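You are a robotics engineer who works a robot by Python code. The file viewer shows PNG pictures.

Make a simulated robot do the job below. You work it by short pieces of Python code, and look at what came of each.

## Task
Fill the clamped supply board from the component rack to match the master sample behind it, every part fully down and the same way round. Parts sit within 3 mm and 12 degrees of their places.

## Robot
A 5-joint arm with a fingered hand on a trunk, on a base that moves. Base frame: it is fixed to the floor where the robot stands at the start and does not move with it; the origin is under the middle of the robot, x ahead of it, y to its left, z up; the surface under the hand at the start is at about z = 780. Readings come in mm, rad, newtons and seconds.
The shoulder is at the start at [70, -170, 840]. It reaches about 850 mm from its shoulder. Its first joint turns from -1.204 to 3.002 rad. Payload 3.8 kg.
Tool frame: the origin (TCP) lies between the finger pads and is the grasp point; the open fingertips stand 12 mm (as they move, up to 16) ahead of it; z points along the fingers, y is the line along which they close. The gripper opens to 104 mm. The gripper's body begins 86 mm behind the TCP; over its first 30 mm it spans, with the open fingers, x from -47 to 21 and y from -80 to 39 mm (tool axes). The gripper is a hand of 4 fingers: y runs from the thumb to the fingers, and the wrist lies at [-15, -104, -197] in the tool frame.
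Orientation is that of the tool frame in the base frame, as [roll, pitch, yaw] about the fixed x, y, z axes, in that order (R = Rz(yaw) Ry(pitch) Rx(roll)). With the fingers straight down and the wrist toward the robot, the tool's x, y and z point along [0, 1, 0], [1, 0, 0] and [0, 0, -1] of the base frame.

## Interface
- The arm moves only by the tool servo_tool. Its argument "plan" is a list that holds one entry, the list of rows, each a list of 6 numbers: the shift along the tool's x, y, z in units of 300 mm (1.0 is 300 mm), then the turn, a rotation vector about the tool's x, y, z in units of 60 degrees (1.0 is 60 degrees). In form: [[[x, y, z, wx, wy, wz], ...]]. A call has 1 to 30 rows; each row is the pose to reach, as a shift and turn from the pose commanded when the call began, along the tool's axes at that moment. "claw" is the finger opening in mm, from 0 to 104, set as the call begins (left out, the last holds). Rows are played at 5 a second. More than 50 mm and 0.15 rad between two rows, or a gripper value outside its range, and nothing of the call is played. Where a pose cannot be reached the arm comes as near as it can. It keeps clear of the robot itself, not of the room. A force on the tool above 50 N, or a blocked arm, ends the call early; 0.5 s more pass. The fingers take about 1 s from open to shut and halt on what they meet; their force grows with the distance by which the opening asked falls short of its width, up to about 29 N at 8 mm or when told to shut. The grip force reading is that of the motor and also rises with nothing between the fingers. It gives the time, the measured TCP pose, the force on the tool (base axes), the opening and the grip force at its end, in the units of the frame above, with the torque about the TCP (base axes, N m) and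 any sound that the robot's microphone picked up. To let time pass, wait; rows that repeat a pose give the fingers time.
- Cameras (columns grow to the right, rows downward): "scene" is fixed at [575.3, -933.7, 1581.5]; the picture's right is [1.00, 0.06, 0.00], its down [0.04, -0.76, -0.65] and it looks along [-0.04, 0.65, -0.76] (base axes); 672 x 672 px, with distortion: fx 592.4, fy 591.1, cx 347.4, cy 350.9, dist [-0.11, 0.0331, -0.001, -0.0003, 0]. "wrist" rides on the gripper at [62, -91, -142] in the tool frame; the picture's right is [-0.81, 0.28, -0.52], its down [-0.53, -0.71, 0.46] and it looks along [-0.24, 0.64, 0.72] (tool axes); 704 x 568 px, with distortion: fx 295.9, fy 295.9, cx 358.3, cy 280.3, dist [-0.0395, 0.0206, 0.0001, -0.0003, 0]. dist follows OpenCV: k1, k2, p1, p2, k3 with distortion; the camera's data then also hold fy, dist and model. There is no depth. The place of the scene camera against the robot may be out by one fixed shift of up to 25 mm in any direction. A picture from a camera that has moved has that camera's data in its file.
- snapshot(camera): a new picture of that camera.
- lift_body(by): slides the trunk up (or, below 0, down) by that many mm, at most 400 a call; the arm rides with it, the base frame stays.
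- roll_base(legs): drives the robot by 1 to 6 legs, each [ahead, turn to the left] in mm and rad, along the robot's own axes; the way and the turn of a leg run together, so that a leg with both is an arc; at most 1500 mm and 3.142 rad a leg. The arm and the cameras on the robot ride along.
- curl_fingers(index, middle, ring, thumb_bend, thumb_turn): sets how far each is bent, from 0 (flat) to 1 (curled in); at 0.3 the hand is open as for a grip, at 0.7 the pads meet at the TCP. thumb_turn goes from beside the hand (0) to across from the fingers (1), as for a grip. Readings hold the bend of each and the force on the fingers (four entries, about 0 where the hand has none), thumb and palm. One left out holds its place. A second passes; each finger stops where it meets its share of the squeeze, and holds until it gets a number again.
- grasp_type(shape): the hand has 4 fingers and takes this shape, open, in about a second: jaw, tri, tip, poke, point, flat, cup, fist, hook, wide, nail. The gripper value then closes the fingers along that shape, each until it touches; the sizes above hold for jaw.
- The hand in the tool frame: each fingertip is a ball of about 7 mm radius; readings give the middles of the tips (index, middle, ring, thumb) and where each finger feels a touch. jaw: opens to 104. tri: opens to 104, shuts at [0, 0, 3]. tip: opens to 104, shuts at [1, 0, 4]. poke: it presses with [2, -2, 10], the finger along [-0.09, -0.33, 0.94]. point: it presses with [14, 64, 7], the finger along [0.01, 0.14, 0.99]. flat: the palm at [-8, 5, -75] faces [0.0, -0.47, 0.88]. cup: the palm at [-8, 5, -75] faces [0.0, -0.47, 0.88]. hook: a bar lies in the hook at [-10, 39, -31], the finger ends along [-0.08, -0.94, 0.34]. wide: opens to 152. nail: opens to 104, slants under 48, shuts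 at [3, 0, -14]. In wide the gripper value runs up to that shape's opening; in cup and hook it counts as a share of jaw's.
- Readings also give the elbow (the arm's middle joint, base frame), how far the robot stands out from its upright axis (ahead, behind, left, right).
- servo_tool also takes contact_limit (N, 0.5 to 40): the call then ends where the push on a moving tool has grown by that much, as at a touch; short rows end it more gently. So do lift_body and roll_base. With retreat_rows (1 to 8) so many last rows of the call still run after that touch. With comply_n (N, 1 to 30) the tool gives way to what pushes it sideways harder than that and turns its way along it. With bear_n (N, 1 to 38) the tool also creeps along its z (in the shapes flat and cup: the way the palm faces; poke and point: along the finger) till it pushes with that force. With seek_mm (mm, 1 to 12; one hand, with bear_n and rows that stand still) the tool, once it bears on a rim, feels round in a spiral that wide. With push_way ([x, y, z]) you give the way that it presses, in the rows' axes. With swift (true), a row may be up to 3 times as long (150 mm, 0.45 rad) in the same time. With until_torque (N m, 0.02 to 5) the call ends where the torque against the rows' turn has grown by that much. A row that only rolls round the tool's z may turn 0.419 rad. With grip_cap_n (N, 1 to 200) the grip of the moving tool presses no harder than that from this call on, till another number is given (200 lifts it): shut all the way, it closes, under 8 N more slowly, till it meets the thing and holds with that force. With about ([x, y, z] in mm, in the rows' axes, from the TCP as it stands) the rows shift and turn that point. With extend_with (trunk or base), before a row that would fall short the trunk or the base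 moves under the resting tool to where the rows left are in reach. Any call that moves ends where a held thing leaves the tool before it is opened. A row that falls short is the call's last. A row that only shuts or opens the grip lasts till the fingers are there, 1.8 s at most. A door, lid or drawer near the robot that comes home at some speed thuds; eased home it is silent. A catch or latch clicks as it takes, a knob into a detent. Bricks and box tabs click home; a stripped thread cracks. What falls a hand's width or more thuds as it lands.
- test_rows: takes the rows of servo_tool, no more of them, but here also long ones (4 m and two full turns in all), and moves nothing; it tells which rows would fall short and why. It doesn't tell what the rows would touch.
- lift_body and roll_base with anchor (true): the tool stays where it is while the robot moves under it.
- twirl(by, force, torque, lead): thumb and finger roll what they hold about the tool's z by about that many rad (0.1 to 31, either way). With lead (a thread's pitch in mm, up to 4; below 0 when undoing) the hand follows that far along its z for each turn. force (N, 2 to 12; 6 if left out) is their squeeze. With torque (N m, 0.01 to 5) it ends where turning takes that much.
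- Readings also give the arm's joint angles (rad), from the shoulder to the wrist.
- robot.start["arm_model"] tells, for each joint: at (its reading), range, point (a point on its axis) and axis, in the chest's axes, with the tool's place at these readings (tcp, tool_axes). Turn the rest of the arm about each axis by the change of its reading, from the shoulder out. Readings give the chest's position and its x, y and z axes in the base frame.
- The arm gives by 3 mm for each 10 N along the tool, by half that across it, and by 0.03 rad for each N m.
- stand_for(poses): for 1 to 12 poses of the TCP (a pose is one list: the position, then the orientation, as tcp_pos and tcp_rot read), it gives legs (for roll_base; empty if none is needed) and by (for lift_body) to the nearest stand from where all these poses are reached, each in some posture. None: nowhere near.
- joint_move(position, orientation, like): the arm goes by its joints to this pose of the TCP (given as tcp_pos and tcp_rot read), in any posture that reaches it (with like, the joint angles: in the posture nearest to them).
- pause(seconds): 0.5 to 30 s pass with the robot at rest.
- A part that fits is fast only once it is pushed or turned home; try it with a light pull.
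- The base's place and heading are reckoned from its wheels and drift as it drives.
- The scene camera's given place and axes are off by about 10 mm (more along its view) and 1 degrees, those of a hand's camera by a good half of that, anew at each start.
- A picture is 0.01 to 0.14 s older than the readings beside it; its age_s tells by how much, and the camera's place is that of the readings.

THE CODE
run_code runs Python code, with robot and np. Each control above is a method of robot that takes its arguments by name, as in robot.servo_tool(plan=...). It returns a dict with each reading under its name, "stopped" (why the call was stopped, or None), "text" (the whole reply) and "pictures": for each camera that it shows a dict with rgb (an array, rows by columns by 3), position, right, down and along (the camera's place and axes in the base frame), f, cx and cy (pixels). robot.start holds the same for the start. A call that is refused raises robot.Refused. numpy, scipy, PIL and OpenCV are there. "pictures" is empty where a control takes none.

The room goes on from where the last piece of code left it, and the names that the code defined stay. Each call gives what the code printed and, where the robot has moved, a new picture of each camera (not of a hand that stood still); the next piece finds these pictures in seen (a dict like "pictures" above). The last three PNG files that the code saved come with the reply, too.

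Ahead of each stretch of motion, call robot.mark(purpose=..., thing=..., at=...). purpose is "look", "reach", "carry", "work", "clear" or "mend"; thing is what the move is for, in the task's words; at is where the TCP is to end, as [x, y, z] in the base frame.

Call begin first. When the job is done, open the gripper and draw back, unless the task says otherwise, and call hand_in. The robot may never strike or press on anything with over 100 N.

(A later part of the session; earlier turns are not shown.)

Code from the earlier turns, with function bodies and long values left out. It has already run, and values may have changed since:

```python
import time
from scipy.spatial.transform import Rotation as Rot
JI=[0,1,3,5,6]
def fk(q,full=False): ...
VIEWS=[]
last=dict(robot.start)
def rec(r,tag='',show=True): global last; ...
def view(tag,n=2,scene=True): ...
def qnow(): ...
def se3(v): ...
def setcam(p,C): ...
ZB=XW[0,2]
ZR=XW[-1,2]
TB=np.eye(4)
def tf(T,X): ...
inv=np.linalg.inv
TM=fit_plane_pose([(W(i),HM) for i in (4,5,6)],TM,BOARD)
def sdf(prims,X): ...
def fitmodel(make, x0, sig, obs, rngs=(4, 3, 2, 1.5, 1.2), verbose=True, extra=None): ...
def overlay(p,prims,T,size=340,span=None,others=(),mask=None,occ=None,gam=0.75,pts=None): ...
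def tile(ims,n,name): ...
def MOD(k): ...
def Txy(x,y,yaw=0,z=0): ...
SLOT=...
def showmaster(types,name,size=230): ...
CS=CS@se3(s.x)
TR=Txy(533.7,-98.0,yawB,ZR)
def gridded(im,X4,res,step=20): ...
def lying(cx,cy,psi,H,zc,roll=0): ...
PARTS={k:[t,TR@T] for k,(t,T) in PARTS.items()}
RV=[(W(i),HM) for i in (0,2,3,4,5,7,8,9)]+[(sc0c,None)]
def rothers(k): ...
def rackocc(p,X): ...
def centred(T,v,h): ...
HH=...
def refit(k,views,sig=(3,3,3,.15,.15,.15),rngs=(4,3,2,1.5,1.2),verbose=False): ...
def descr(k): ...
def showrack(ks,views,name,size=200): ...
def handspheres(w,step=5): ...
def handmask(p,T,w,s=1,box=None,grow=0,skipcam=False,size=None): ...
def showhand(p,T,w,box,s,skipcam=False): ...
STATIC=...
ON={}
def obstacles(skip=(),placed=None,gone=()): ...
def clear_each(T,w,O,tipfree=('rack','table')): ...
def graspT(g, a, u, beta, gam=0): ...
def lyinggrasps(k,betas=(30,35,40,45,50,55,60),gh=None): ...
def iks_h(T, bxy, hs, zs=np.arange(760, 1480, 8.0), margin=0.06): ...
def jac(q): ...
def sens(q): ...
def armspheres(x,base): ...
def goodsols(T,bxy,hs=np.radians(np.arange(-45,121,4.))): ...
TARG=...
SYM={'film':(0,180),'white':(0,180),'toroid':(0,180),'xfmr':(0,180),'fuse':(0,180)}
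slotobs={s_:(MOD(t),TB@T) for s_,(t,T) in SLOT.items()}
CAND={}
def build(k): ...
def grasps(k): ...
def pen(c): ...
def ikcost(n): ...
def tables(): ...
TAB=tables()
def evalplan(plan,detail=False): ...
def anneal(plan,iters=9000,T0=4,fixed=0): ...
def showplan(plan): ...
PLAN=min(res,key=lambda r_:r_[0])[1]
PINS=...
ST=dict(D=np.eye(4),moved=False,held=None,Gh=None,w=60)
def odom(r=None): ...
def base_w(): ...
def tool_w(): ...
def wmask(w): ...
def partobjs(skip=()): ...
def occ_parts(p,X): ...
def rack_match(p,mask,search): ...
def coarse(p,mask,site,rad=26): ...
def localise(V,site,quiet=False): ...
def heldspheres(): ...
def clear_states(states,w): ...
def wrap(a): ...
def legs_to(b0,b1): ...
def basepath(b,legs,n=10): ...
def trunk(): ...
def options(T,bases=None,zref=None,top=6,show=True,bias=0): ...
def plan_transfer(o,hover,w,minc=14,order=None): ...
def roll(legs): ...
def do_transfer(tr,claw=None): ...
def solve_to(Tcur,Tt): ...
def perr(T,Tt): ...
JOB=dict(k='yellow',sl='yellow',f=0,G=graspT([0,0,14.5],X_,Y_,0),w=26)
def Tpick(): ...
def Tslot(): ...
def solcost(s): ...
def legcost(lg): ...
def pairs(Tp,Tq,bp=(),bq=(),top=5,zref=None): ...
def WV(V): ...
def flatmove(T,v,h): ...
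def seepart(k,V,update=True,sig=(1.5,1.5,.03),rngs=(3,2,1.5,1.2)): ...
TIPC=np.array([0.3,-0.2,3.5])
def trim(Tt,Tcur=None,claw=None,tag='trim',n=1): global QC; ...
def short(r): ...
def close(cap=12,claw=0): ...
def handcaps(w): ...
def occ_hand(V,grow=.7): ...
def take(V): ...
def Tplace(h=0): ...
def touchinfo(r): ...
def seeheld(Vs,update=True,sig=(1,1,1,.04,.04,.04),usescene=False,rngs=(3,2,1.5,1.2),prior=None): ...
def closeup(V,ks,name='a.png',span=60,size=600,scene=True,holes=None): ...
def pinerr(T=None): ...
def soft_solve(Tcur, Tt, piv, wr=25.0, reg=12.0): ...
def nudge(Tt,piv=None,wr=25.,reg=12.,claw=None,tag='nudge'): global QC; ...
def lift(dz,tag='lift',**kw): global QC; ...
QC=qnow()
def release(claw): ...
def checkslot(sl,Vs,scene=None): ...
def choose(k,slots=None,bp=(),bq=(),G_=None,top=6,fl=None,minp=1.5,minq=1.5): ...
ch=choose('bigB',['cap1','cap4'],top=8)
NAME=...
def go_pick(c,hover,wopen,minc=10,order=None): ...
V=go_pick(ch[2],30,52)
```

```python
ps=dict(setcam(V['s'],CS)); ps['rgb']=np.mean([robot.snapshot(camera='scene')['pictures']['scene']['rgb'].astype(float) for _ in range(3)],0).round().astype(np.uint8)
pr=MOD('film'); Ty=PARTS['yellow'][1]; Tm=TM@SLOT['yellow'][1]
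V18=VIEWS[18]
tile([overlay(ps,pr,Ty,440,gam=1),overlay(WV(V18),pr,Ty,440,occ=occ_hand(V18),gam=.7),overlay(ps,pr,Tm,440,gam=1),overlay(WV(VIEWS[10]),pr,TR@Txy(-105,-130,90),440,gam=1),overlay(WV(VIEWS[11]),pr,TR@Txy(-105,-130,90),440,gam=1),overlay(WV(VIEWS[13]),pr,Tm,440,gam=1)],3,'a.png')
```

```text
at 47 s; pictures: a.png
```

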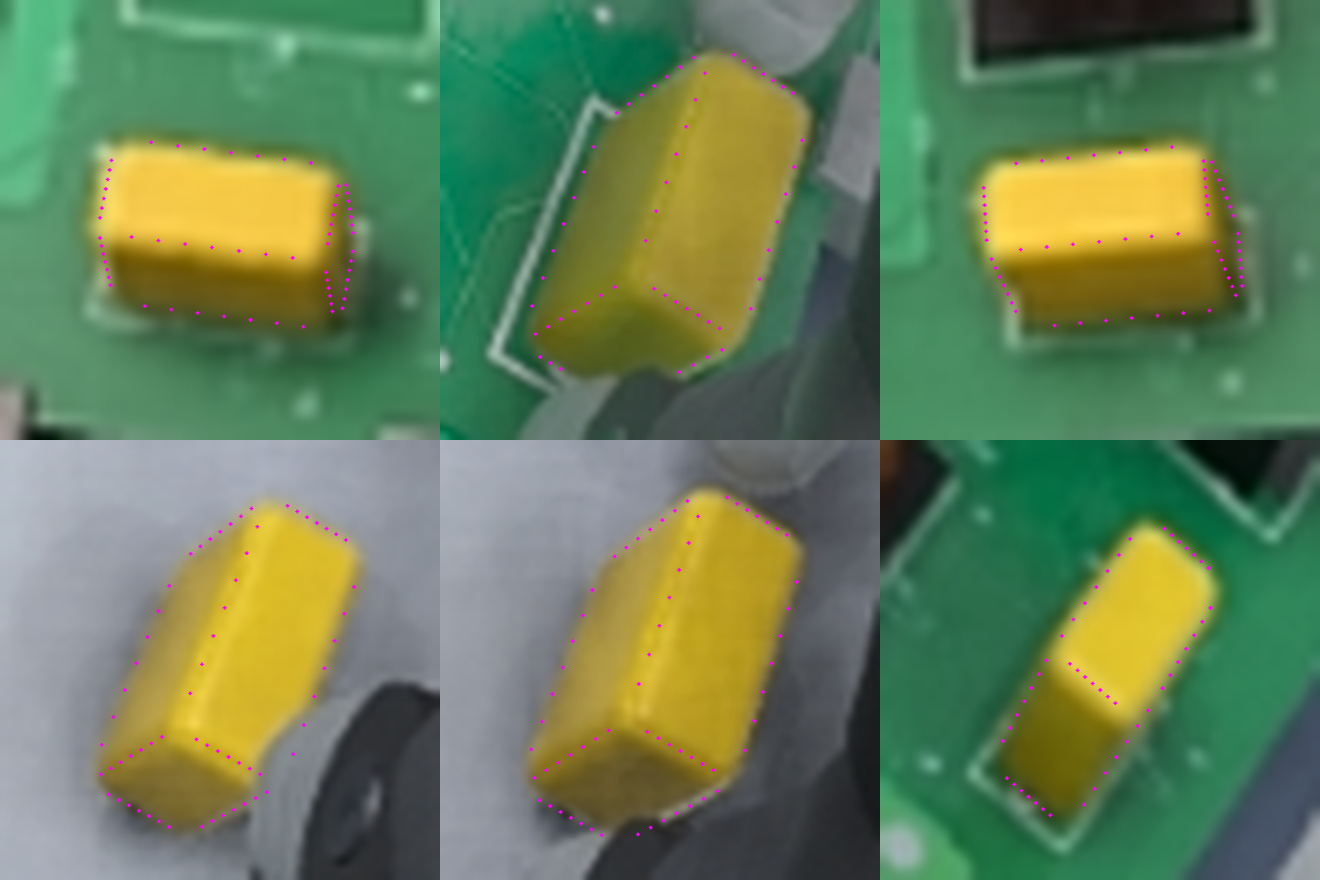

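```python
def descend_pick(tol=.8,stop=0):
    Tt=Tpick(); e=ST['T'][:3,3]-Tt[:3,3]; a=Rot.from_matrix(ST['T'][:3,:3]@Tt[:3,:3].T).magnitude()
    dz=nudge(Tt,wr=80,reg=8) if np.hypot(e[0],e[1])>tol or a>.03 else -e[2]
    lift(dz+stop,'down'); V=view('at '+JOB['k']); T=localise(V,'rack'); print(perr(T,Tpick())); return V
V=descend_pick(); seepart('bigB',V,True)
e=tf(inv(Tpick()),V['T'][:3,3]); print('tool-frame error',e)
if abs(e[0])<1.2 and abs(e[1])<2:
    close(12); V=view('grip bigB'); localise(V,'rack'); take(V); seeheld([V],False,usescene=True); closeup(V,['bigB'],span=75)
```

```text
nudge dq [-8.5, -8.1, -6.7, 5.7, -12.8] got [-7.0, -9.0, -4.0, -2.0, -11.0] dz -35.7 F [1.4, 0.2, 1.0] 
down t=48 tcp=[473.8, -142.7, 874.4] F=[-0.7, -0.9, 1.0] w=50.3 gf=0.1
view 20 at bigB
loc: rack 8 board 0 med 0.07 px; shift [0.6 0.3 0.1] rot [ 0.03 -0.01 -0.1 ] tcp [ 473.3 -141.2  874.9]
err mm [0.12 1.2  0.38] deg [-0.15 -0.18 -0.32]
bigB seen off by [-0.05  0.16] 0.2 deg sd [0.09 0.08]
tool-frame error [-0.76  0.76 -0.31]
close t=50 tcp=[474.1, -144.7, 874.7] F=[-1.1, -1.1, 0.7] w=32.3 gf=12.2 EX {'mean force': [-0.17, 0.04, -0.19], 'touch': [[0.3, 17.5, 4.3], None, None, [0.1, -18.2, 1.6]]}
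   tips [0.0, 20.6, 3.5] [0.1, -24.0, 3.2] ff [7.8, 0.0, 0.0, 0.1, 7.6, 0.0] bend [0.59, 0.94, 0.96, 0.57, 1.0]
view 21 grip bigB
loc: rack 8 board 0 med 0.07 px; shift [-0.5  0.6 -0.7] rot [-0.   -0.01 -0.05] tcp [ 473.2 -141.7  874.3]
   n [61, 51] med px 0.14 inl 0.88
   in hand moved [-0.46 -0.41  0.25] [ 0.6 -0.4  0.1] sd [0.14 0.24 0.29] [0.9 0.4 1.5] touch [ 1.28 -0.18]
at 50 s; pictures: scene, wrist, a.png
```

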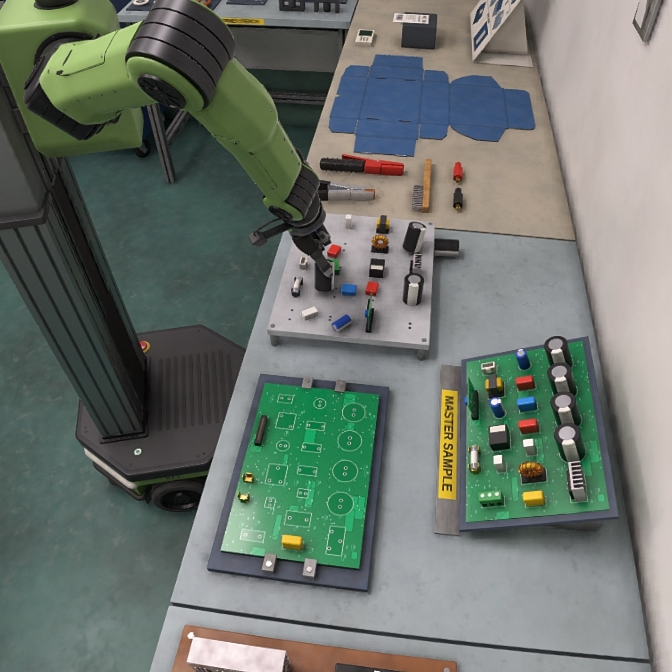

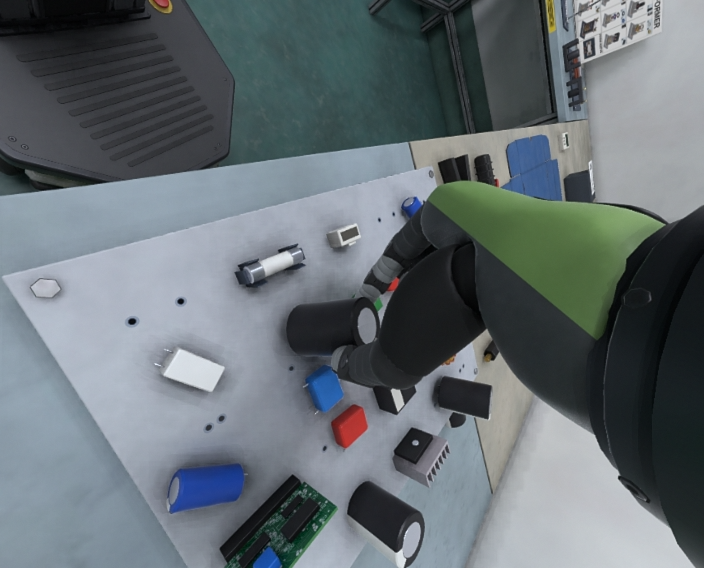

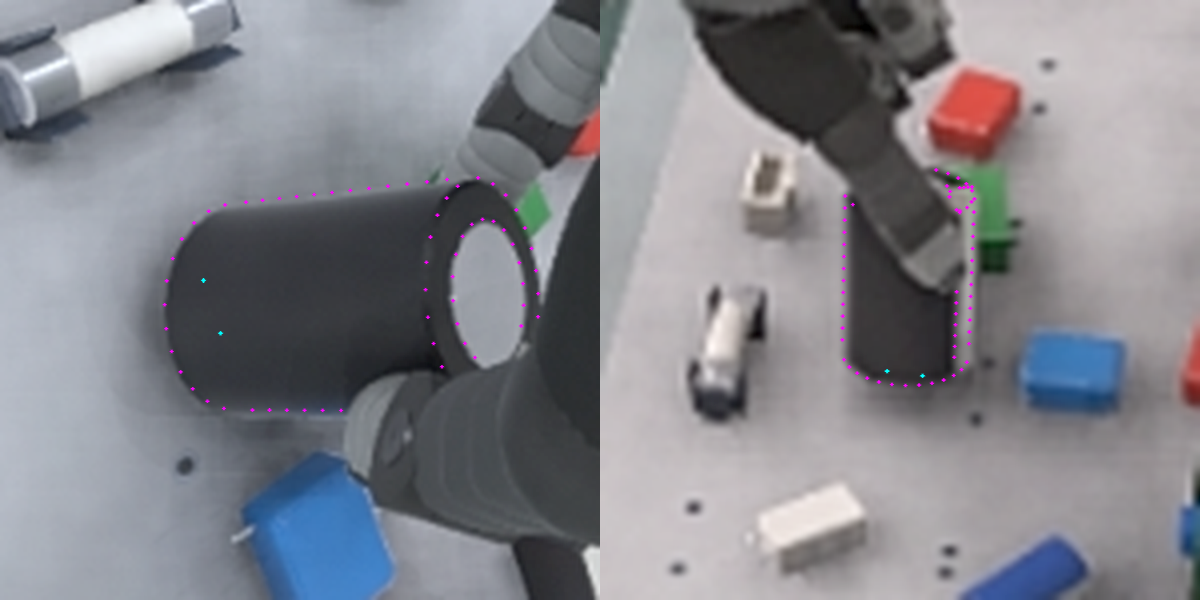

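```python
def nearboard(occ): return lambda p,X: occ(p,X)*((X[:,2]>ZB+2.8)|(X[:,2]<ZB-6))
_oh=occ_hand
def occ_hand(V,grow=.7): return nearboard(_oh(V,grow))
def go_place(hover,minc=10,order=None,bases=None,pick=0):
    op=options(Tplace(),bases,top=2); tr=plan_transfer(op[pick],hover,max(0,last['gripper_width']),minc,order)
    robot.mark(purpose='carry',thing=NAME[JOB['k']],at=Tplace()[:3,3].round().tolist())
    do_transfer(tr); V=view('hover slot '+JOB['sl']); localise(V,'board'); return V
seeheld([V],True,usescene=True,sig=(.7,.7,.5,.02,.02,.02))
V=go_place(25); print(last['fingertips'][0],last['fingertips'][3],last['finger forces']); seeheld([V],False,usescene=True); pinerr(); closeup(V,['bigB'],span=75,holes=True)
```

```text
n [61, 51] med px 0.14 inl 0.88
   in hand moved [-0.43 -0.44  0.2 ] [ 0.4 -0.4 -0.1] sd [0.13 0.21 0.25] [0.6 0.3 0.9] touch [ 1.31 -0.21]
0 c3.8 base [ 2. -0.] h9 q [-0.86  1.93  1.88 -0.52  1.38] z1192 dq0.065 dz10 [[0.0, -0.1]]
1 c4.1 base [ 2. -0.] h12 q [-0.85  1.8   1.85 -0.52  1.28] z1212 dq0.071 dz10 [[0.0, -0.05]]
transfer: trunk +48 to 1237, hover 45, order ba, clear (10.8, 'blue2', 23) rows 12 max tcp z 924
lift t=51 tcp=[474.6, -145.2, 922.4] F=[-0.9, -0.3, -0.7] w=30.6 gf=12.2 EX {'touch': [[-0.4, 16.3, 4.3], None, None, [1.1, -18.5, 3.0]]}
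roll t=52 tcp=[457.9, -192.4, 921.7] F=[-0.3, 0.5, 0.0] w=30.6 gf=11.9 EX {'touch': [[0.1, 16.8, 3.8], None, None, [1.2, -18.3, 3.4]]}
arm t=55 tcp=[540.2, -407.4, 888.8] F=[0.2, 0.1, -0.3] w=30.6 gf=11.7 EX {'touch': [[-0.7, 17.5, 4.1], None, None, [1.1, -18.0, 3.3]]}
   dq [0.005, -0.016, 0.002, -0.009, -0.015]
view 22 hover slot cap1
loc: rack 3 board 156 med 0.09 px; shift [-0.  -0.9  0.4] rot [-0.   -0.04 -0.1 ] tcp [ 540.7 -406.1  888.8]
[0.0, 20.6, 3.5] [0.4, -23.0, 3.0] [10.2, 0.0, 0.0, 0.0, 10.2, 0.0]
   n [60, 89] med px 0.16 inl 0.90
   in hand moved [ 0.17 -0.14 -0.23] [-0.   0.1  1. ] sd [0.11 0.15 0.18] [0.5 0.3 0.8] touch [ 1.48 -0.57]
   pins off (slot frame) [[4.16, -3.74, 43.47], [4.16, -3.82, 43.51]] tilt/yaw [ 0.4 -0.2 -0.4]
at 55 s; pictures: scene, wrist, a.png
```

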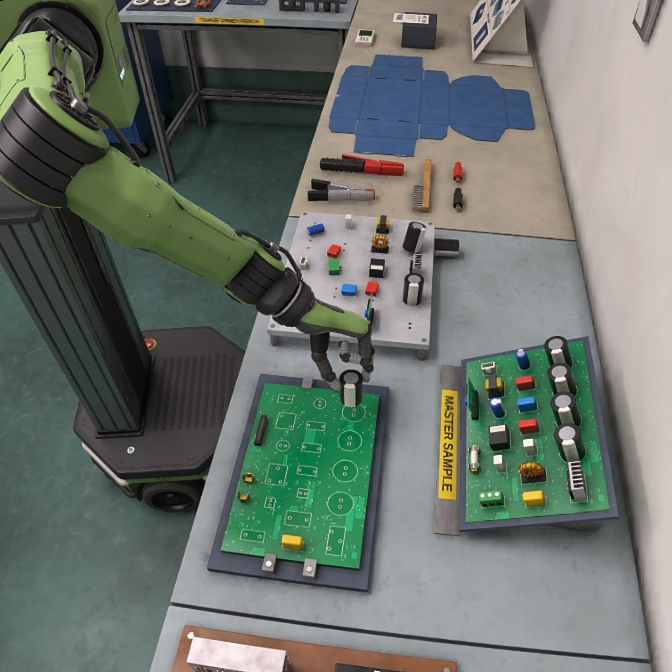

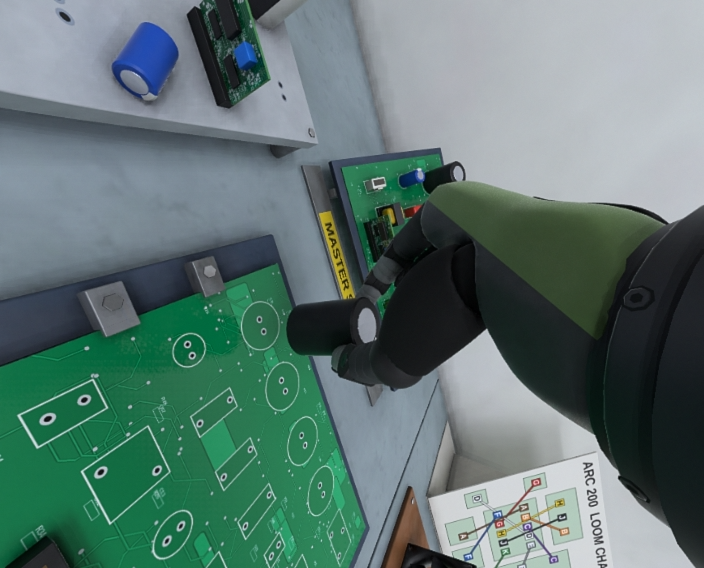

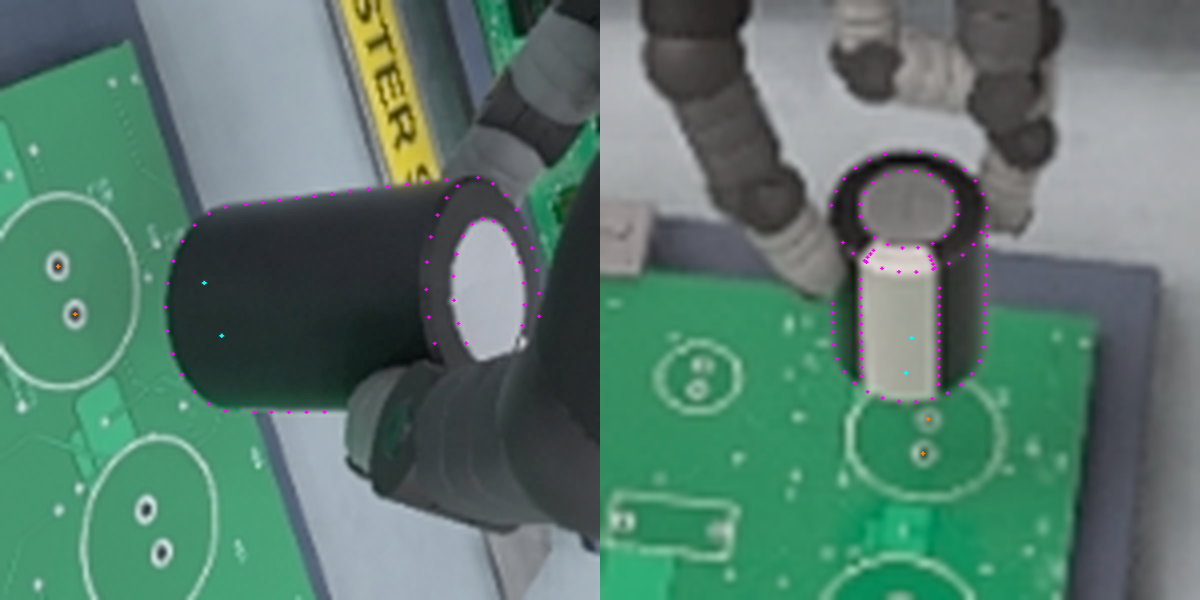

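```python
def seeheld(Vs,update=True,sig=(1,1,1,.04,.04,.04),usescene=False,rngs=(3,2,1.5,1.2),prior=None,ts=.7):
    k=ST['held']; t=PARTS[k][0]; pr=MOD(t); G=inv(ST['Gh'] if prior is None else prior); obs=[];Ts=[]; C=Txy(*TIPC[:2],0,TIPC[2])
    for V in Vs:
        obs.append(dict(p=WV(V),occ=occ_hand(V),others=rothers(k))); Ts.append(V['T'])
        if usescene: obs.append(dict(p=setcam(V['s'],CS),occ=occ_arm(V),others=rothers(k),rs=.6,w=.8)); Ts.append(V['T'])
    mv=lambda x:C@se3(x)@inv(C)@G; ft=np.array(Vs[-1]['r']['fingertips'])[[0,3]]
    gap=lambda x:sdf(pr,tf(inv(mv(x)),ft))-[3.95,5.25]
    extra=lambda x:np.array([(gap(x)[0]-gap(x)[1])/2/ts])
    x,sd,sc_=fitmodel(lambda x:(pr,[T@mv(x) for T in Ts]),np.zeros(6),sig,obs,rngs,True,extra)
    print('   in hand moved',x[:3].round(2),np.degrees(x[3:]).round(1),'sd',sd[:3].round(2),np.degrees(sd[3:]).round(1),'gap',gap(x).round(2))
    if update: ST['Gh']=inv(mv(x)); PARTS[k][1]=Vs[-1]['T']@mv(x)
    return x
def occ_arm(V):
    oh=occ_hand(V,2.); q=np.array(V['r']['joint angles'])[JI]; Tq,P,_=fk(q,True); P=tf(V['T']@inv(Tq),P); s=np.linspace(0,1,12)[:,None]; A=np.vstack([P[1]+s*(P[2]-P[1]),P[2]+s*(P[3]-P[2])]); Ra=np.r_[np.full(12,58.),np.full(12,48.)]
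    def occ(p,X):
        c=np.array(p['position'],float); v=c-X; v/=np.linalg.norm(v,axis=1,keepdims=True); d=A[None]-X[:,None]; t=np.maximum((d*v[:,None]).sum(2),0)
        return oh(p,X)*~(np.linalg.norm(d-t[...,None]*v[:,None],axis=2)<Ra).any(1)
    return occ
def lat(E): return np.linalg.norm(E[:,:2],axis=1).max()
def lineup(h=7.5,tol=.5,usescene=True,wr=40):
    dz=nudge(Tplace(h),wr=wr); lift(dz,'down'); V=view('over '+JOB['sl']); localise(V,'board'); seeheld([V],True,sig=(.35,.35,.3,.012,.015,.015),usescene=usescene); E=pinerr()
    for it in range(3):
        if np.linalg.norm(E[:,:2].mean(0))<tol: break
        nudge(Tplace(h)); V=view('over '+JOB['sl']); localise(V,'board',True); E=pinerr()
    return V,E
def insert(E,extra=1.5,cl=3):
    robot.mark(purpose='work',thing=NAME[JOB['k']],at=Tplace()[:3,3].round().tolist())
    lift(-(E[:,2].mean()+extra),'insert',contact_limit=cl); V=view('in '+JOB['sl']); localise(V,'board',True); E=pinerr(); seeheld([V],False,usescene=True); return V,E
seeheld([V],True,usescene=True,sig=(.5,.5,.4,.02,.02,.02))
V,E=lineup()
if lat(E)<.7: V,E=insert(E)
closeup(V,['bigB'],span=75,holes=True)
```

```text
n [60, 92] med px 0.17 inl 0.91
   in hand moved [ 0.19 -0.2  -0.28] [-0.2  0.1  0.7] sd [0.1  0.13 0.15] [0.4 0.3 0.6] gap [ 0.66 -0.89]
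nudge dq [-4.3, 24.7, -6.3, 17.1, 10.6] got [-4.0, 23.0, -4.0, 16.0, 7.0] dz -38.6 F [-0.3, 0.0, 0.4] 
down t=56 tcp=[543.4, -402.4, 853.6] F=[-1.0, -0.3, -0.8] w=30.2 gf=11.9 EX {'touch': [[-0.3, 16.9, 4.3], None, None, [0.9, -17.9, 3.4]]}
view 23 over cap1
loc: rack 2 board 123 med 0.11 px; shift [ 0.4 -0.1  0.2] rot [-0.05 -0.08 -0.  ] tcp [ 544.  -401.5  853.6]
   n [61, 94] med px 0.26 inl 0.90
   in hand moved [ 0.05  0.03 -0.03] [-0.1  0.   0.1] sd [0.09 0.12 0.14] [0.4 0.3 0.6] gap [ 0.62 -0.86]
   pins off (slot frame) [[-1.1, -1.06, 8.46], [-1.1, -1.07, 8.45]] tilt/yaw [ 0.4  0.  -0.1]
nudge dq [-2.4, 4.2, -6.2, 6.0, 2.1] got [-2.0, 0.0, -5.0, 7.0, 2.0] dz -1.0 F [0.5, 0.1, -1.2] 
view 24 over cap1
   pins off (slot frame) [[0.4, 0.01, 8.23], [0.4, -0.01, 8.21]] tilt/yaw [ 0.3  0.1 -0.1]
insert t=58 tcp=[544.1, -404.2, 845.3] F=[0.5, 1.1, -0.5] w=30.1 gf=11.8 STOPPED: the force on the tool changed by as much as was asked; the commanded pose is now the measured one EX {'touch': [[-0.1, 16.8, 3.8], None, None, [1.5, -18.3, 2.6]], 'heard': 'snap'}
view 25 in cap1
   pins off (slot frame) [[-0.03, 0.21, -0.02], [-0.03, 0.2, -0.03]] tilt/yaw [ 0.5  0.1 -0. ]
   n [49, 77] med px 0.22 inl 0.85
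   in hand moved [-0.19  0.09 -0.18] [ 0.2 -0.1  1. ] sd [0.12 0.14 0.18] [0.5 0.4 0.9] gap [ 0.52 -0.76]
at 58 s; pictures: scene, wrist, a.png
```

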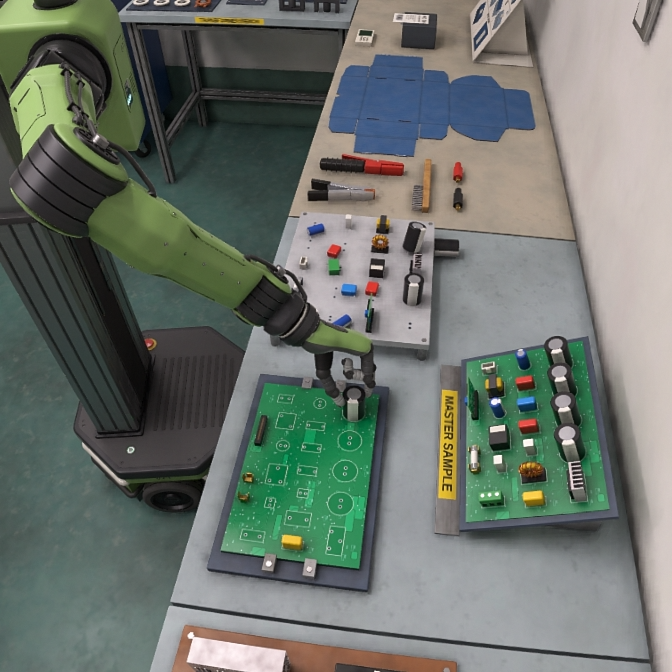

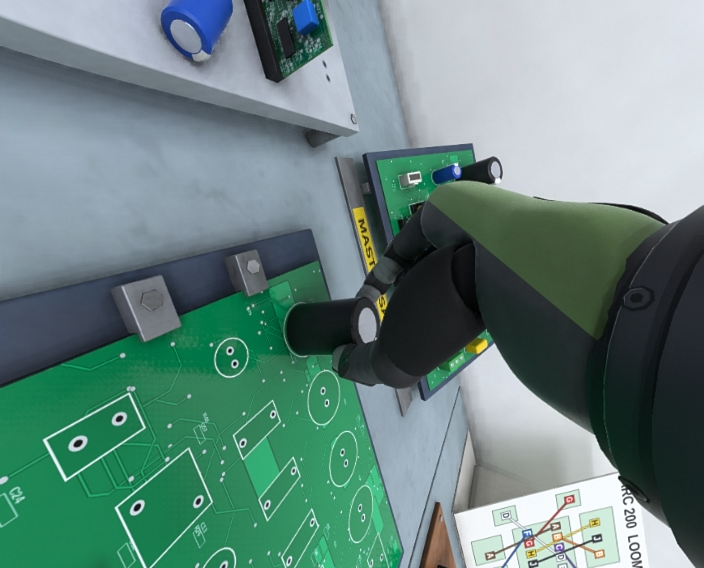

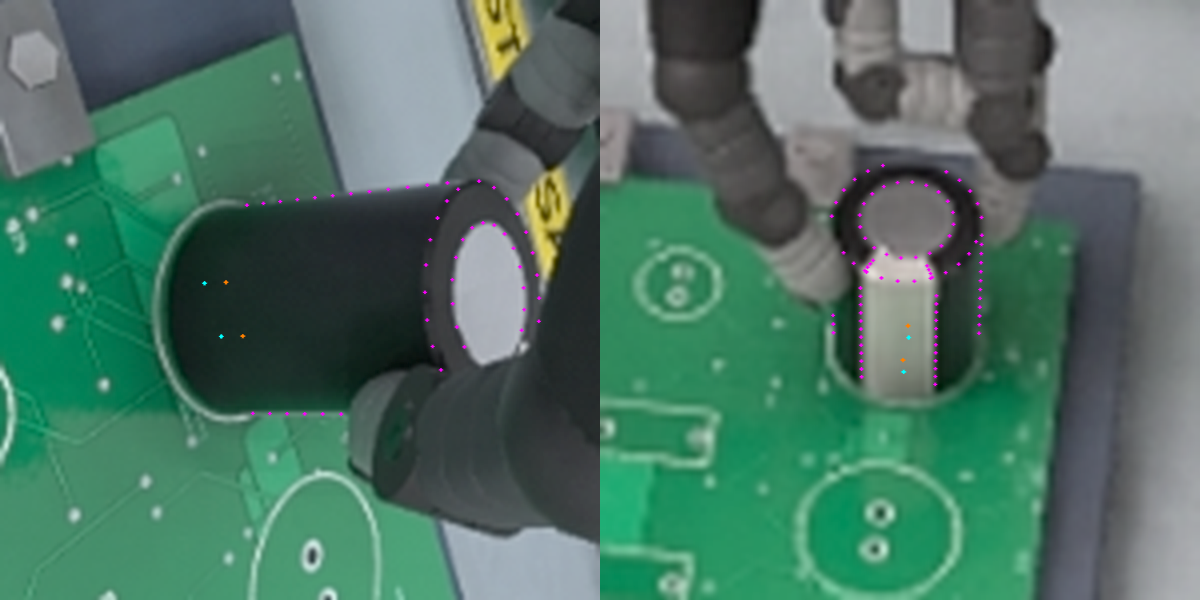

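```python
lift(-1.2,'seat',contact_limit=4); V=view('seat'); localise(V,'board',True); pinerr()
robot.mark(purpose='clear',thing=NAME[JOB['k']],at=(ST['T'][:3,3]+[0,0,45]).round().tolist())
release(46); V=view('released'); localise(V,'board',True); checkslot('cap1',[V],[V])
BS=[(0,0),(24,-100),(-80,-170),(10,-220),(-150,-300),(-30,-330),(-170,0),(20,250)]
def rebuild():
    global TAB
    for k in PARTS:
        if k not in ON.values(): build(k)
    TAB=tables()
_ob=obstacles
def build(k):
    t,T=PARTS[k]; L=[]; gone=list(ON.values())
    for n,G,w in grasps(k):
        Tp=T@G; ikp=[len(goodsols(Tp,b_)) for b_ in BS]
        if max(ikp)==0: continue
        cp=clear_each(Tp,w+4,obstacles(skip=[k]+gone+(['rackclips'] if k in('fuse','card') else [])))
        for sl in TARG[k]:
            if sl in ON: continue
            for f in SYM.get(t,(0,)):
                Tq=TB@SLOT[sl][1]@Txy(0,0,f)@G; ikq=[len(goodsols(Tq,b_)) for b_ in BS[:6]]
                if max(ikq)==0: continue
                O={a:b for a,b in STATIC.items() if not(a=='socket' and k in('fuse',))}; O.update({'@'+a:b for a,b in slotobs.items() if a!=sl})
                cq=clear_each(Tq,w+5,O,tipfree=('pcb',))
                L.append(dict(n=n,G=G,w=w,sl=sl,f=f,ikp=ikp,ikq=ikq,cp={a:b for a,b in cp.items() if b<8},cq={a:b for a,b in cq.items() if b<8}))
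    CAND[k]=L
t=time.time(); rebuild(); PLAN=[p for p in PLAN if p[0] not in ON.values()]
res=[anneal(PLAN,9000,T0) for T0 in(1,2,3)]; print([round(r_[0],1) for r_ in res],time.time()-t)
PLAN=min(res,key=lambda r_:r_[0])[1]; showplan(PLAN)
```

```text
seat t=59 tcp=[544.1, -404.3, 845.0] F=[0.3, 0.9, 1.4] w=30.1 gf=12.0 EX {'touch': [[-0.2, 16.9, 3.8], None, None, [0.3, -18.0, 3.0]]}
view 26 seat
   pins off (slot frame) [[0.04, 0.11, -0.26], [0.04, 0.1, -0.26]] tilt/yaw [ 0.3  0.  -0.1]
open t=60 tcp=[544.0, -405.8, 844.9] F=[0.9, -0.5, -0.4] w=45.7 gf=0.1 EX {'mean force': [0.39, 0.54, 0.6]}
view 27 released
cap1 vs master place: mm [0.2 0.3 0.2] deg [ 0.5 -0.1 -1. ] sd [0.2 0.3 0.1]
[np.float64(37.5), np.float64(37.5), np.float64(37.5)] 60.56294560432434
fuse   ->fuse    (0, 1, 0) 0 pick 20.0 place 20.0 cost 2.5 [0, 0, 6, 0, 4, 5, 1, 7] [17, 10, 10, 7, 3, 3]
term   ->term    ('L', 1, 50) 0 pick -3.4 place 20.0 cost 15.3 [4, 4, 7, 10, 0, 16, 0, 0] [4, 3, 6, 2, 13, 2]
toroid ->toroid  (0, 1, 15) 180 pick 20.0 place 6.1 cost 0.9 [9, 9, 11, 9, 15, 10, 15, 15] [4, 1, 2, 1, 2, 0]
blue2  ->blueC   ('L', -1, 35) 0 pick 8.8 place 20.0 cost 0.0 [16, 16, 15, 12, 14, 11, 5, 0] [6, 1, 4, 0, 3, 3]
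redA   ->red2    ('L', 1, 45) 0 pick 7.7 place 20.0 cost 0.0 [18, 17, 13, 16, 8, 13, 1, 3] [5, 5, 10, 4, 8, 8]
whiteL ->whiteC  ('L', 1, 50) 0 pick 20.0 place 20.0 cost 2.5 [0, 0, 1, 3, 0, 4, 0, 0] [4, 4, 9, 4, 9, 9]
relay  ->relay   (1, -1, -20) 0 pick 6.8 place 20.0 cost 0.5 [8, 16, 12, 18, 2, 14, 0, 2] [5, 7, 4, 5, 2, 2]
redB   ->red1    ('L', -1, 40) 180 pick 9.8 place 20.0 cost 0.0 [7, 1, 4, 1, 4, 2, 8, 10] [13, 13, 12, 10, 9, 7]
bluef  ->bluef   ('L', 1, 40) 0 pick 3.6 place 7.4 cost 6.3 [0, 0, 0, 0, 0, 0, 0, 1] [6, 5, 11, 5, 6, 6]
xfmr   ->xfmr    (0, 1, 0) 0 pick 20.0 place 20.0 cost 0.0 [11, 10, 17, 10, 15, 13, 11, 15] [5, 6, 10, 8, 20, 7]
bigT   ->cap3    ('L', 1, 66) 0 pick 20.0 place 20.0 cost 2.5 [0, 5, 0, 0, 0, 0, 0, 0] [9, 7, 6, 6, 5, 4]
bigC   ->cap2    (3, 1, 0) 0 pick 20.0 place 20.0 cost 0.0 [11, 9, 10, 2, 4, 0, 17, 16] [17, 13, 15, 10, 15, 9]
whiteS ->whiteB  (1, -1, 0) 0 pick 20.0 place 4.5 cost 1.6 [8, 5, 2, 3, 3, 2, 2, 2] [17, 12, 12, 8, 5, 4]
heat   ->heat    (0, 1, 0) 0 pick 20.0 place 20.0 cost 2.5 [16, 12, 14, 12, 0, 15, 0, 8] [0, 0, 0, 6, 0, 10]
blue1  ->blueB   ('L', -1, 35) 0 pick 8.8 place 3.4 cost 2.3 [8, 4, 7, 1, 6, 0, 9, 16] [13, 15, 14, 10, 11, 9]
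card   ->card    (0, 1, 15) 0 pick 20.0 place 20.0 cost 0.3 [5, 8, 3, 4, 3, 2, 4, 7] [7, 1, 8, 0, 7, 0]
bigA   ->cap4    (3, 1, 0) 0 pick 20.0 place 20.0 cost 0.0 [4, 4, 4, 4, 0, 3, 0, 3] [11, 17, 16, 11, 17, 11]
conn   ->conn    (0, 1, 0) 0 pick 6.3 place 20.0 cost 0.3 [7, 7, 10, 10, 11, 9, 19, 5] [9, 6, 1, 4, 1, 4]
at 60 s; pictures: scene, wrist
```

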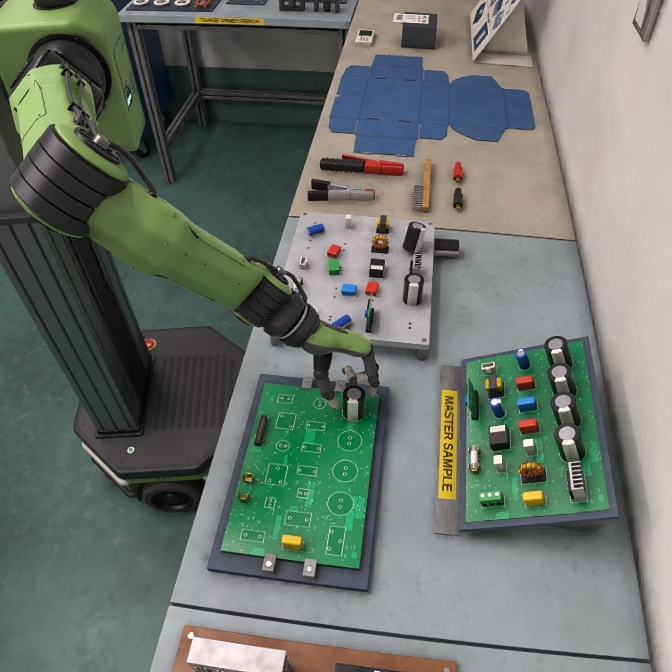

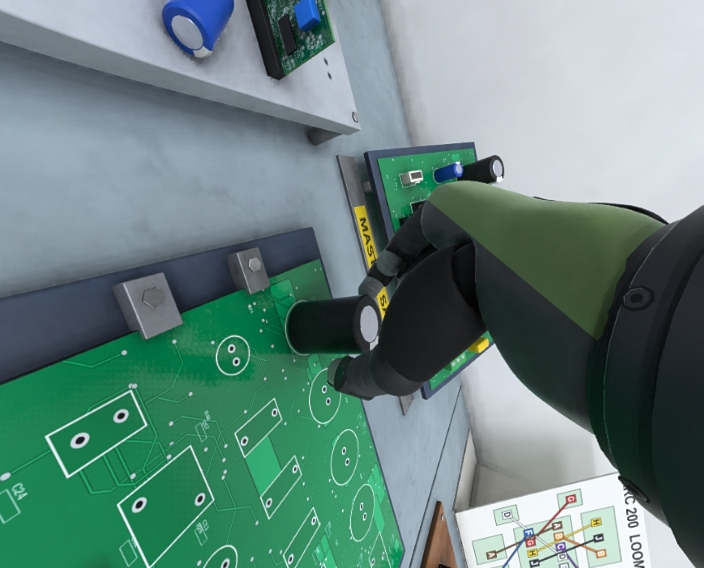

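```python
def costfirst(k,sl):
    P=[p for p in PLAN if p[0] not in ON.values()]; d=dict(P); o=[a for a,b in P if b==sl][0]; d[o],d[k]=d[k],sl
    return evalplan([(k,sl)]+[(a,d[a]) for a,b in P if a!=k])-evalplan(P)
print({(k,sl):round(costfirst(k,sl),1) for k,sl in PLAN})
for vi in (19,20,21,22): 
    V=VIEWS[vi]; seepart('blue2',V,False)
for k in ('blue2','whiteL','redA','redB','bluef','term','blue1','fuse','conn','card'):
    Tb=PARTS[k][1].copy(); refit(k,RV+[(WV(VIEWS[i]),VIEWS[i]['mask']) for i in(10,11,19,20)],sig=(1,1,1,.03,.03,.1),rngs=(2,1.5,1.2)); print(descr(k))
    if k in('fuse','conn','card'): continue
    t,T=PARTS[k]; h=(inv(TR)@Tb@[0,0,HH[t],1])[2]; T=inv(TR)@T; c=tf(T,[0,0,HH[t]]); z=T[:3,2].copy(); z[2]=0; z/=np.linalg.norm(z); x=T[:3,0]-(T[:3,0]@z)*z
    if t!='blue': x[2]=0
    x/=np.linalg.norm(x); N=np.eye(4); N[:3,:3]=np.c_[x,np.cross(z,x),z]; N[:3,3]=np.r_[c[:2],h]-z*HH[t]; PARTS[k][1]=TR@N
ch=choose('blue2',['blueC'],top=5)
tile([overlay(WV(VIEWS[i]),MOD('blue'),PARTS['blue2'][1],330,gam=.8,pts=tf(PARTS['blue2'][1],[(a,b,-5) for a,b in PINS['blue']])) for i in(10,19,20,22)],4,'a.png')
```

```text
{('fuse', 'fuse'): np.float64(0.0), ('term', 'term'): np.float64(0.0), ('toroid', 'toroid'): np.float64(5.4), ('blue2', 'blueC'): np.float64(0.0), ('redA', 'red2'): np.float64(4.0), ('whiteL', 'whiteC'): np.float64(1.8), ('relay', 'relay'): np.float64(26.4), ('redB', 'red1'): np.float64(10.6), ('bluef', 'bluef'): np.float64(13.1), ('xfmr', 'xfmr'): np.float64(18.9), ('bigT', 'cap3'): np.float64(16.6), ('bigC', 'cap2'): np.float64(81.5), ('whiteS', 'whiteB'): np.float64(16.0), ('heat', 'heat'): np.float64(1.5), ('blue1', 'blueB'): np.float64(24.9), ('card', 'card'): np.float64(0.1), ('bigA', 'cap4'): np.float64(41.0), ('conn', 'conn'): np.float64(0.2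)}
blue2 seen off by [-0.07 -0.11] -0.2 deg sd [0.07 0.06]
blue2 seen off by [-0.08 -0.06] -0.4 deg sd [0.06 0.06]
blue2 seen off by [-0.06 -0.2 ] -0.3 deg sd [0.06 0.05]
blue2 seen off by [-0.05 -0.05] -0.3 deg sd [0.05 0.05]
blue2   o=[  -1.8 -135.1    8.2] x=[ 0.73 -0.64 -0.22] z=[-0.65 -0.76  0.02]
whiteL  o=[ -81.5 -136.3    5.4] x=[-0.58  0.82 -0.02] z=[0.82 0.58 0.02]
redA    o=[-62.1  44.8   6.4] x=[ 0.26  0.97 -0.  ] z=[ 0.97 -0.26  0.  ]
redB    o=[ 41.4 -54.3   6. ] x=[-0.12 -0.99 -0.  ] z=[-0.99  0.12 -0.01]
bluef   o=[-10.3 -72.    6.2] x=[-1.    0.02 -0.01] z=[0.02 1.   0.01]
term    o=[-55.8  -6.4   6.8] x=[-0.19  0.98 -0.  ] z=[0.98 0.19 0.01]
blue1   o=[-85.1 110.3   8.4] x=[-0.55  0.82  0.17] z=[-0.83 -0.56  0.03]
fuse    o=[-105.   -65.9    0.2] x=[1.   0.01 0.06] z=[-0.06  0.06  1.  ]
conn    o=[-105.2   -0.1   -0.1] x=[-0.01  1.    0.02] z=[-0.02 -0.02  1.  ]
card    o=[  35.6 -130.1    0.3] x=[1.   0.   0.05] z=[-0.05 -0.    1.  ]
0 c12.3 ('L', -1, 40) blueC f0 clr rack 7.3 / clamps 12.5 | [-3. -0.] h21 [-0.88  1.69  1.45  1.07 -0.27] z1182 -> [-3. -0.] h6 [-0.32  0.95  2.12 -1.32  2.3 ] z1176
1 c12.7 ('L', -1, 45) blueC f0 clr rack 8.2 / clamps 12.1 | [-3. -0.] h18 [-0.87  1.82  1.49  1.04 -0.16] z1162 -> [-3. -0.] h3 [-0.26  0.95  2.19 -1.34  2.29] z1137
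2 c12.8 ('L', -1, 35) blueC f0 clr rack 6.4 / clamps 12.8 | [-3. -0.] h24 [-0.88  1.57  1.39  1.12 -0.37] z1197 -> [-3. -0.] h6 [-0.26  0.85  2.05 -1.35  2.14] z1203
3 c13.4 ('L', -1, 50) blueC f0 clr rack 9.0 / clamps 11.7 | [-3. -0.] h18 [-0.9   1.88  1.49  1.02 -0.1 ] z1168 -> [-3. -0.] h0 [-0.18  0.92  2.25 -1.35  2.24] z1099
4 c14.9 ('L', 1, 45) blueC f0 clr whiteL 9.7 / clamps 12.9 | [-3. -0.] h9 [-0.61  1.61  2.33 -0.9   2.73] z1108 -> [-3. -0.] h3 [-0.69  1.75  1.56  0.75  0.13] z1124
at 60 s; pictures: a.png
```

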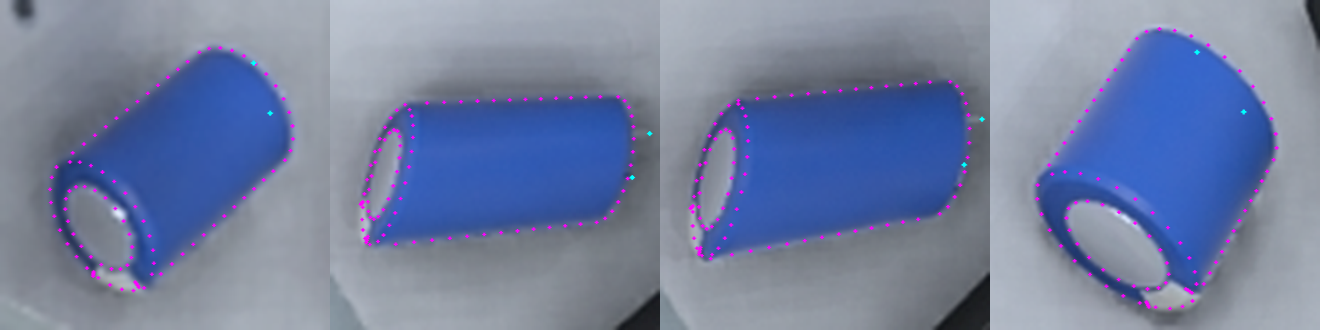

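```python
V=go_pick(ch[0],30,32); seepart('blue2',V,False); print(last['fingertips']); closeup(V,['blue2'],span=75); checkslot('cap1',[VIEWS[27]],[V])
```

```text
transfer: trunk +32 to 1222, hover 40, order ab, clear (16.8, 'bigB', 10) rows 15 max tcp z 878
lift t=61 tcp=[544.6, -404.6, 875.6] F=[0.1, -0.8, -0.6] w=45.6 gf=0.2
arm t=65 tcp=[446.4, -353.4, 877.5] F=[-0.1, 0.3, 0.6] w=34.5 gf=0.0
   dq [0.003, -0.001, -0.002, 0.008, -0.0]
roll t=66 tcp=[508.7, -255.8, 878.0] F=[0.2, 0.2, -0.9] w=34.5 gf=0.1
view 28 hover blue2
loc: rack 9 board 1 med 0.07 px; shift [-0.   2.6 -0.3] rot [0.04 0.01 0.23] tcp [ 509.1 -251.2  876.9]
err mm [ 1.92 -0.92 39.23] deg [0.2  0.03 0.08]
blue2 seen off by [ 0.12 -0.27] -0.3 deg sd [0.08 0.12]
[[0.9, 23.1, 3.8], [-8.7, -4.2, -47.4], [-25.0, -6.8, -54.5], [0.0, -24.0, 2.6]]
cap1 vs master place: mm [0.3 0.4 0.2] deg [ 0.5 -0.2 -1.3] sd [0.2 0.3 0.1]
at 66 s; pictures: scene, wrist, a.png
```

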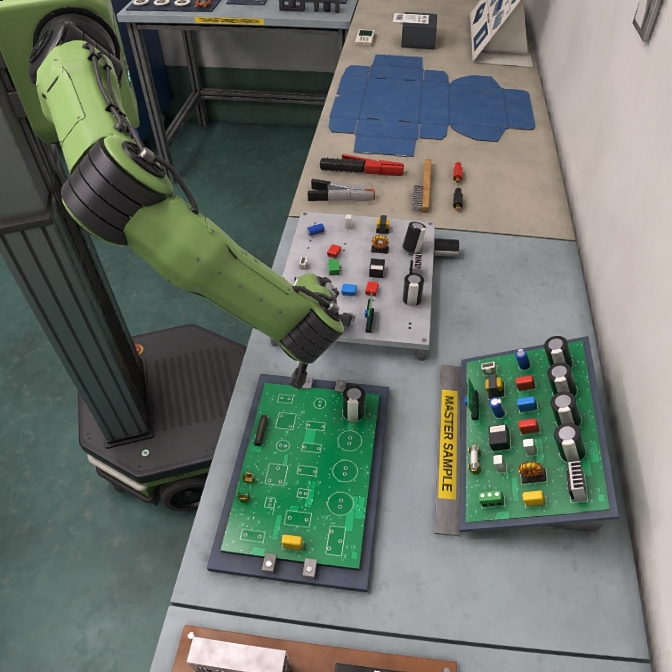

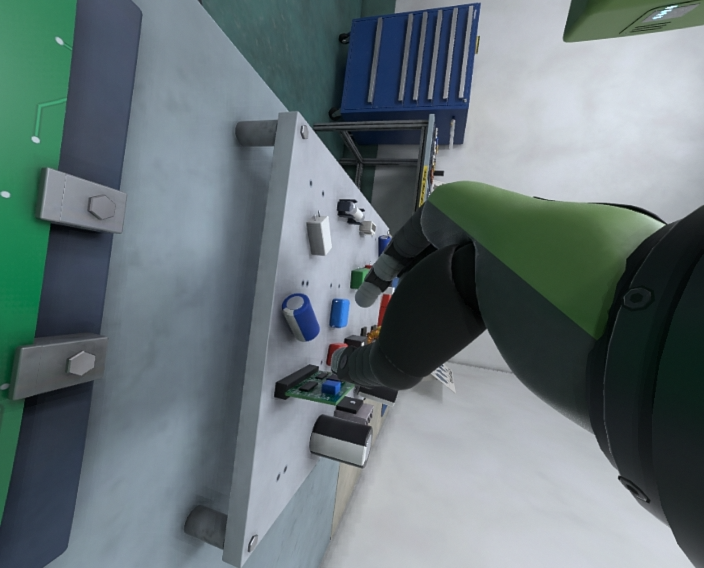

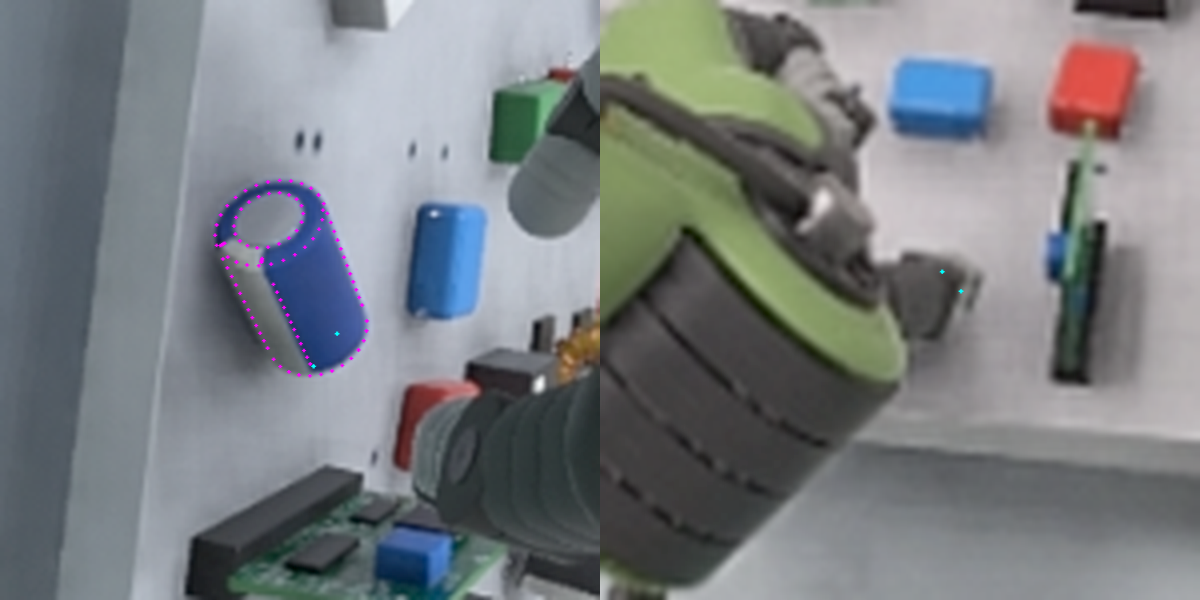

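```python
def descend_pick(tol=.8,stop=0,cl=None):
    Tt=Tpick(); e=ST['T'][:3,3]-Tt[:3,3]; a=Rot.from_matrix(ST['T'][:3,:3]@Tt[:3,:3].T).magnitude()
    dz=nudge(Tt,wr=80,reg=8) if np.hypot(e[0],e[1])>tol or a>.03 else -e[2]
    lift(dz+stop,'down',**({'contact_limit':cl} if cl else {})); V=view('at '+JOB['k']); T=localise(V,'rack'); print(perr(T,Tpick())); tipsat(V); return V
def tipsat(V):
    ft=tf(V['T'],np.array(V['r']['fingertips'])[[0,3]]); print('   tips in part frame',tf(inv(PARTS[JOB['k']][1]),ft).round(1).tolist(),'above rack',(ft[:,2]-ZR).round(1),'ff',V['r']['finger forces'])
V=descend_pick(cl=4); seepart('blue2',V,False); closeup(V,['blue2'],scene=False)
```

```text
nudge dq [-5.3, -1.8, 7.9, -11.7, -5.1] got [-5.0, -3.0, 8.0, -10.0, -6.0] dz -36.4 F [0.3, -0.6, 0.2] 
down t=70 tcp=[508.3, -253.3, 836.7] F=[0.0, 0.0, 0.2] w=34.5 gf=0.0
view 29 at blue2
loc: rack 4 board 6 med 0.20 px; shift [-0.5 -0.   0.7] rot [0.01 0.08 0.04] tcp [ 507.3 -249.6  838.5]
err mm [0.12 0.74 0.86] deg [ 0.11 -0.05 -0.05]
   tips in part frame [[-23.2, -5.1, 21.5], [22.4, 6.8, 21.9]] above rack [ 9.1 10.5] ff [0.0, 0.0, 0.0, 0.0, 0.0, 0.0]
blue2 seen off by [ 0.22 -0.27] -1.2 deg sd [0.16 0.23]
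at 70 s; pictures: scene, wrist, a.png
```

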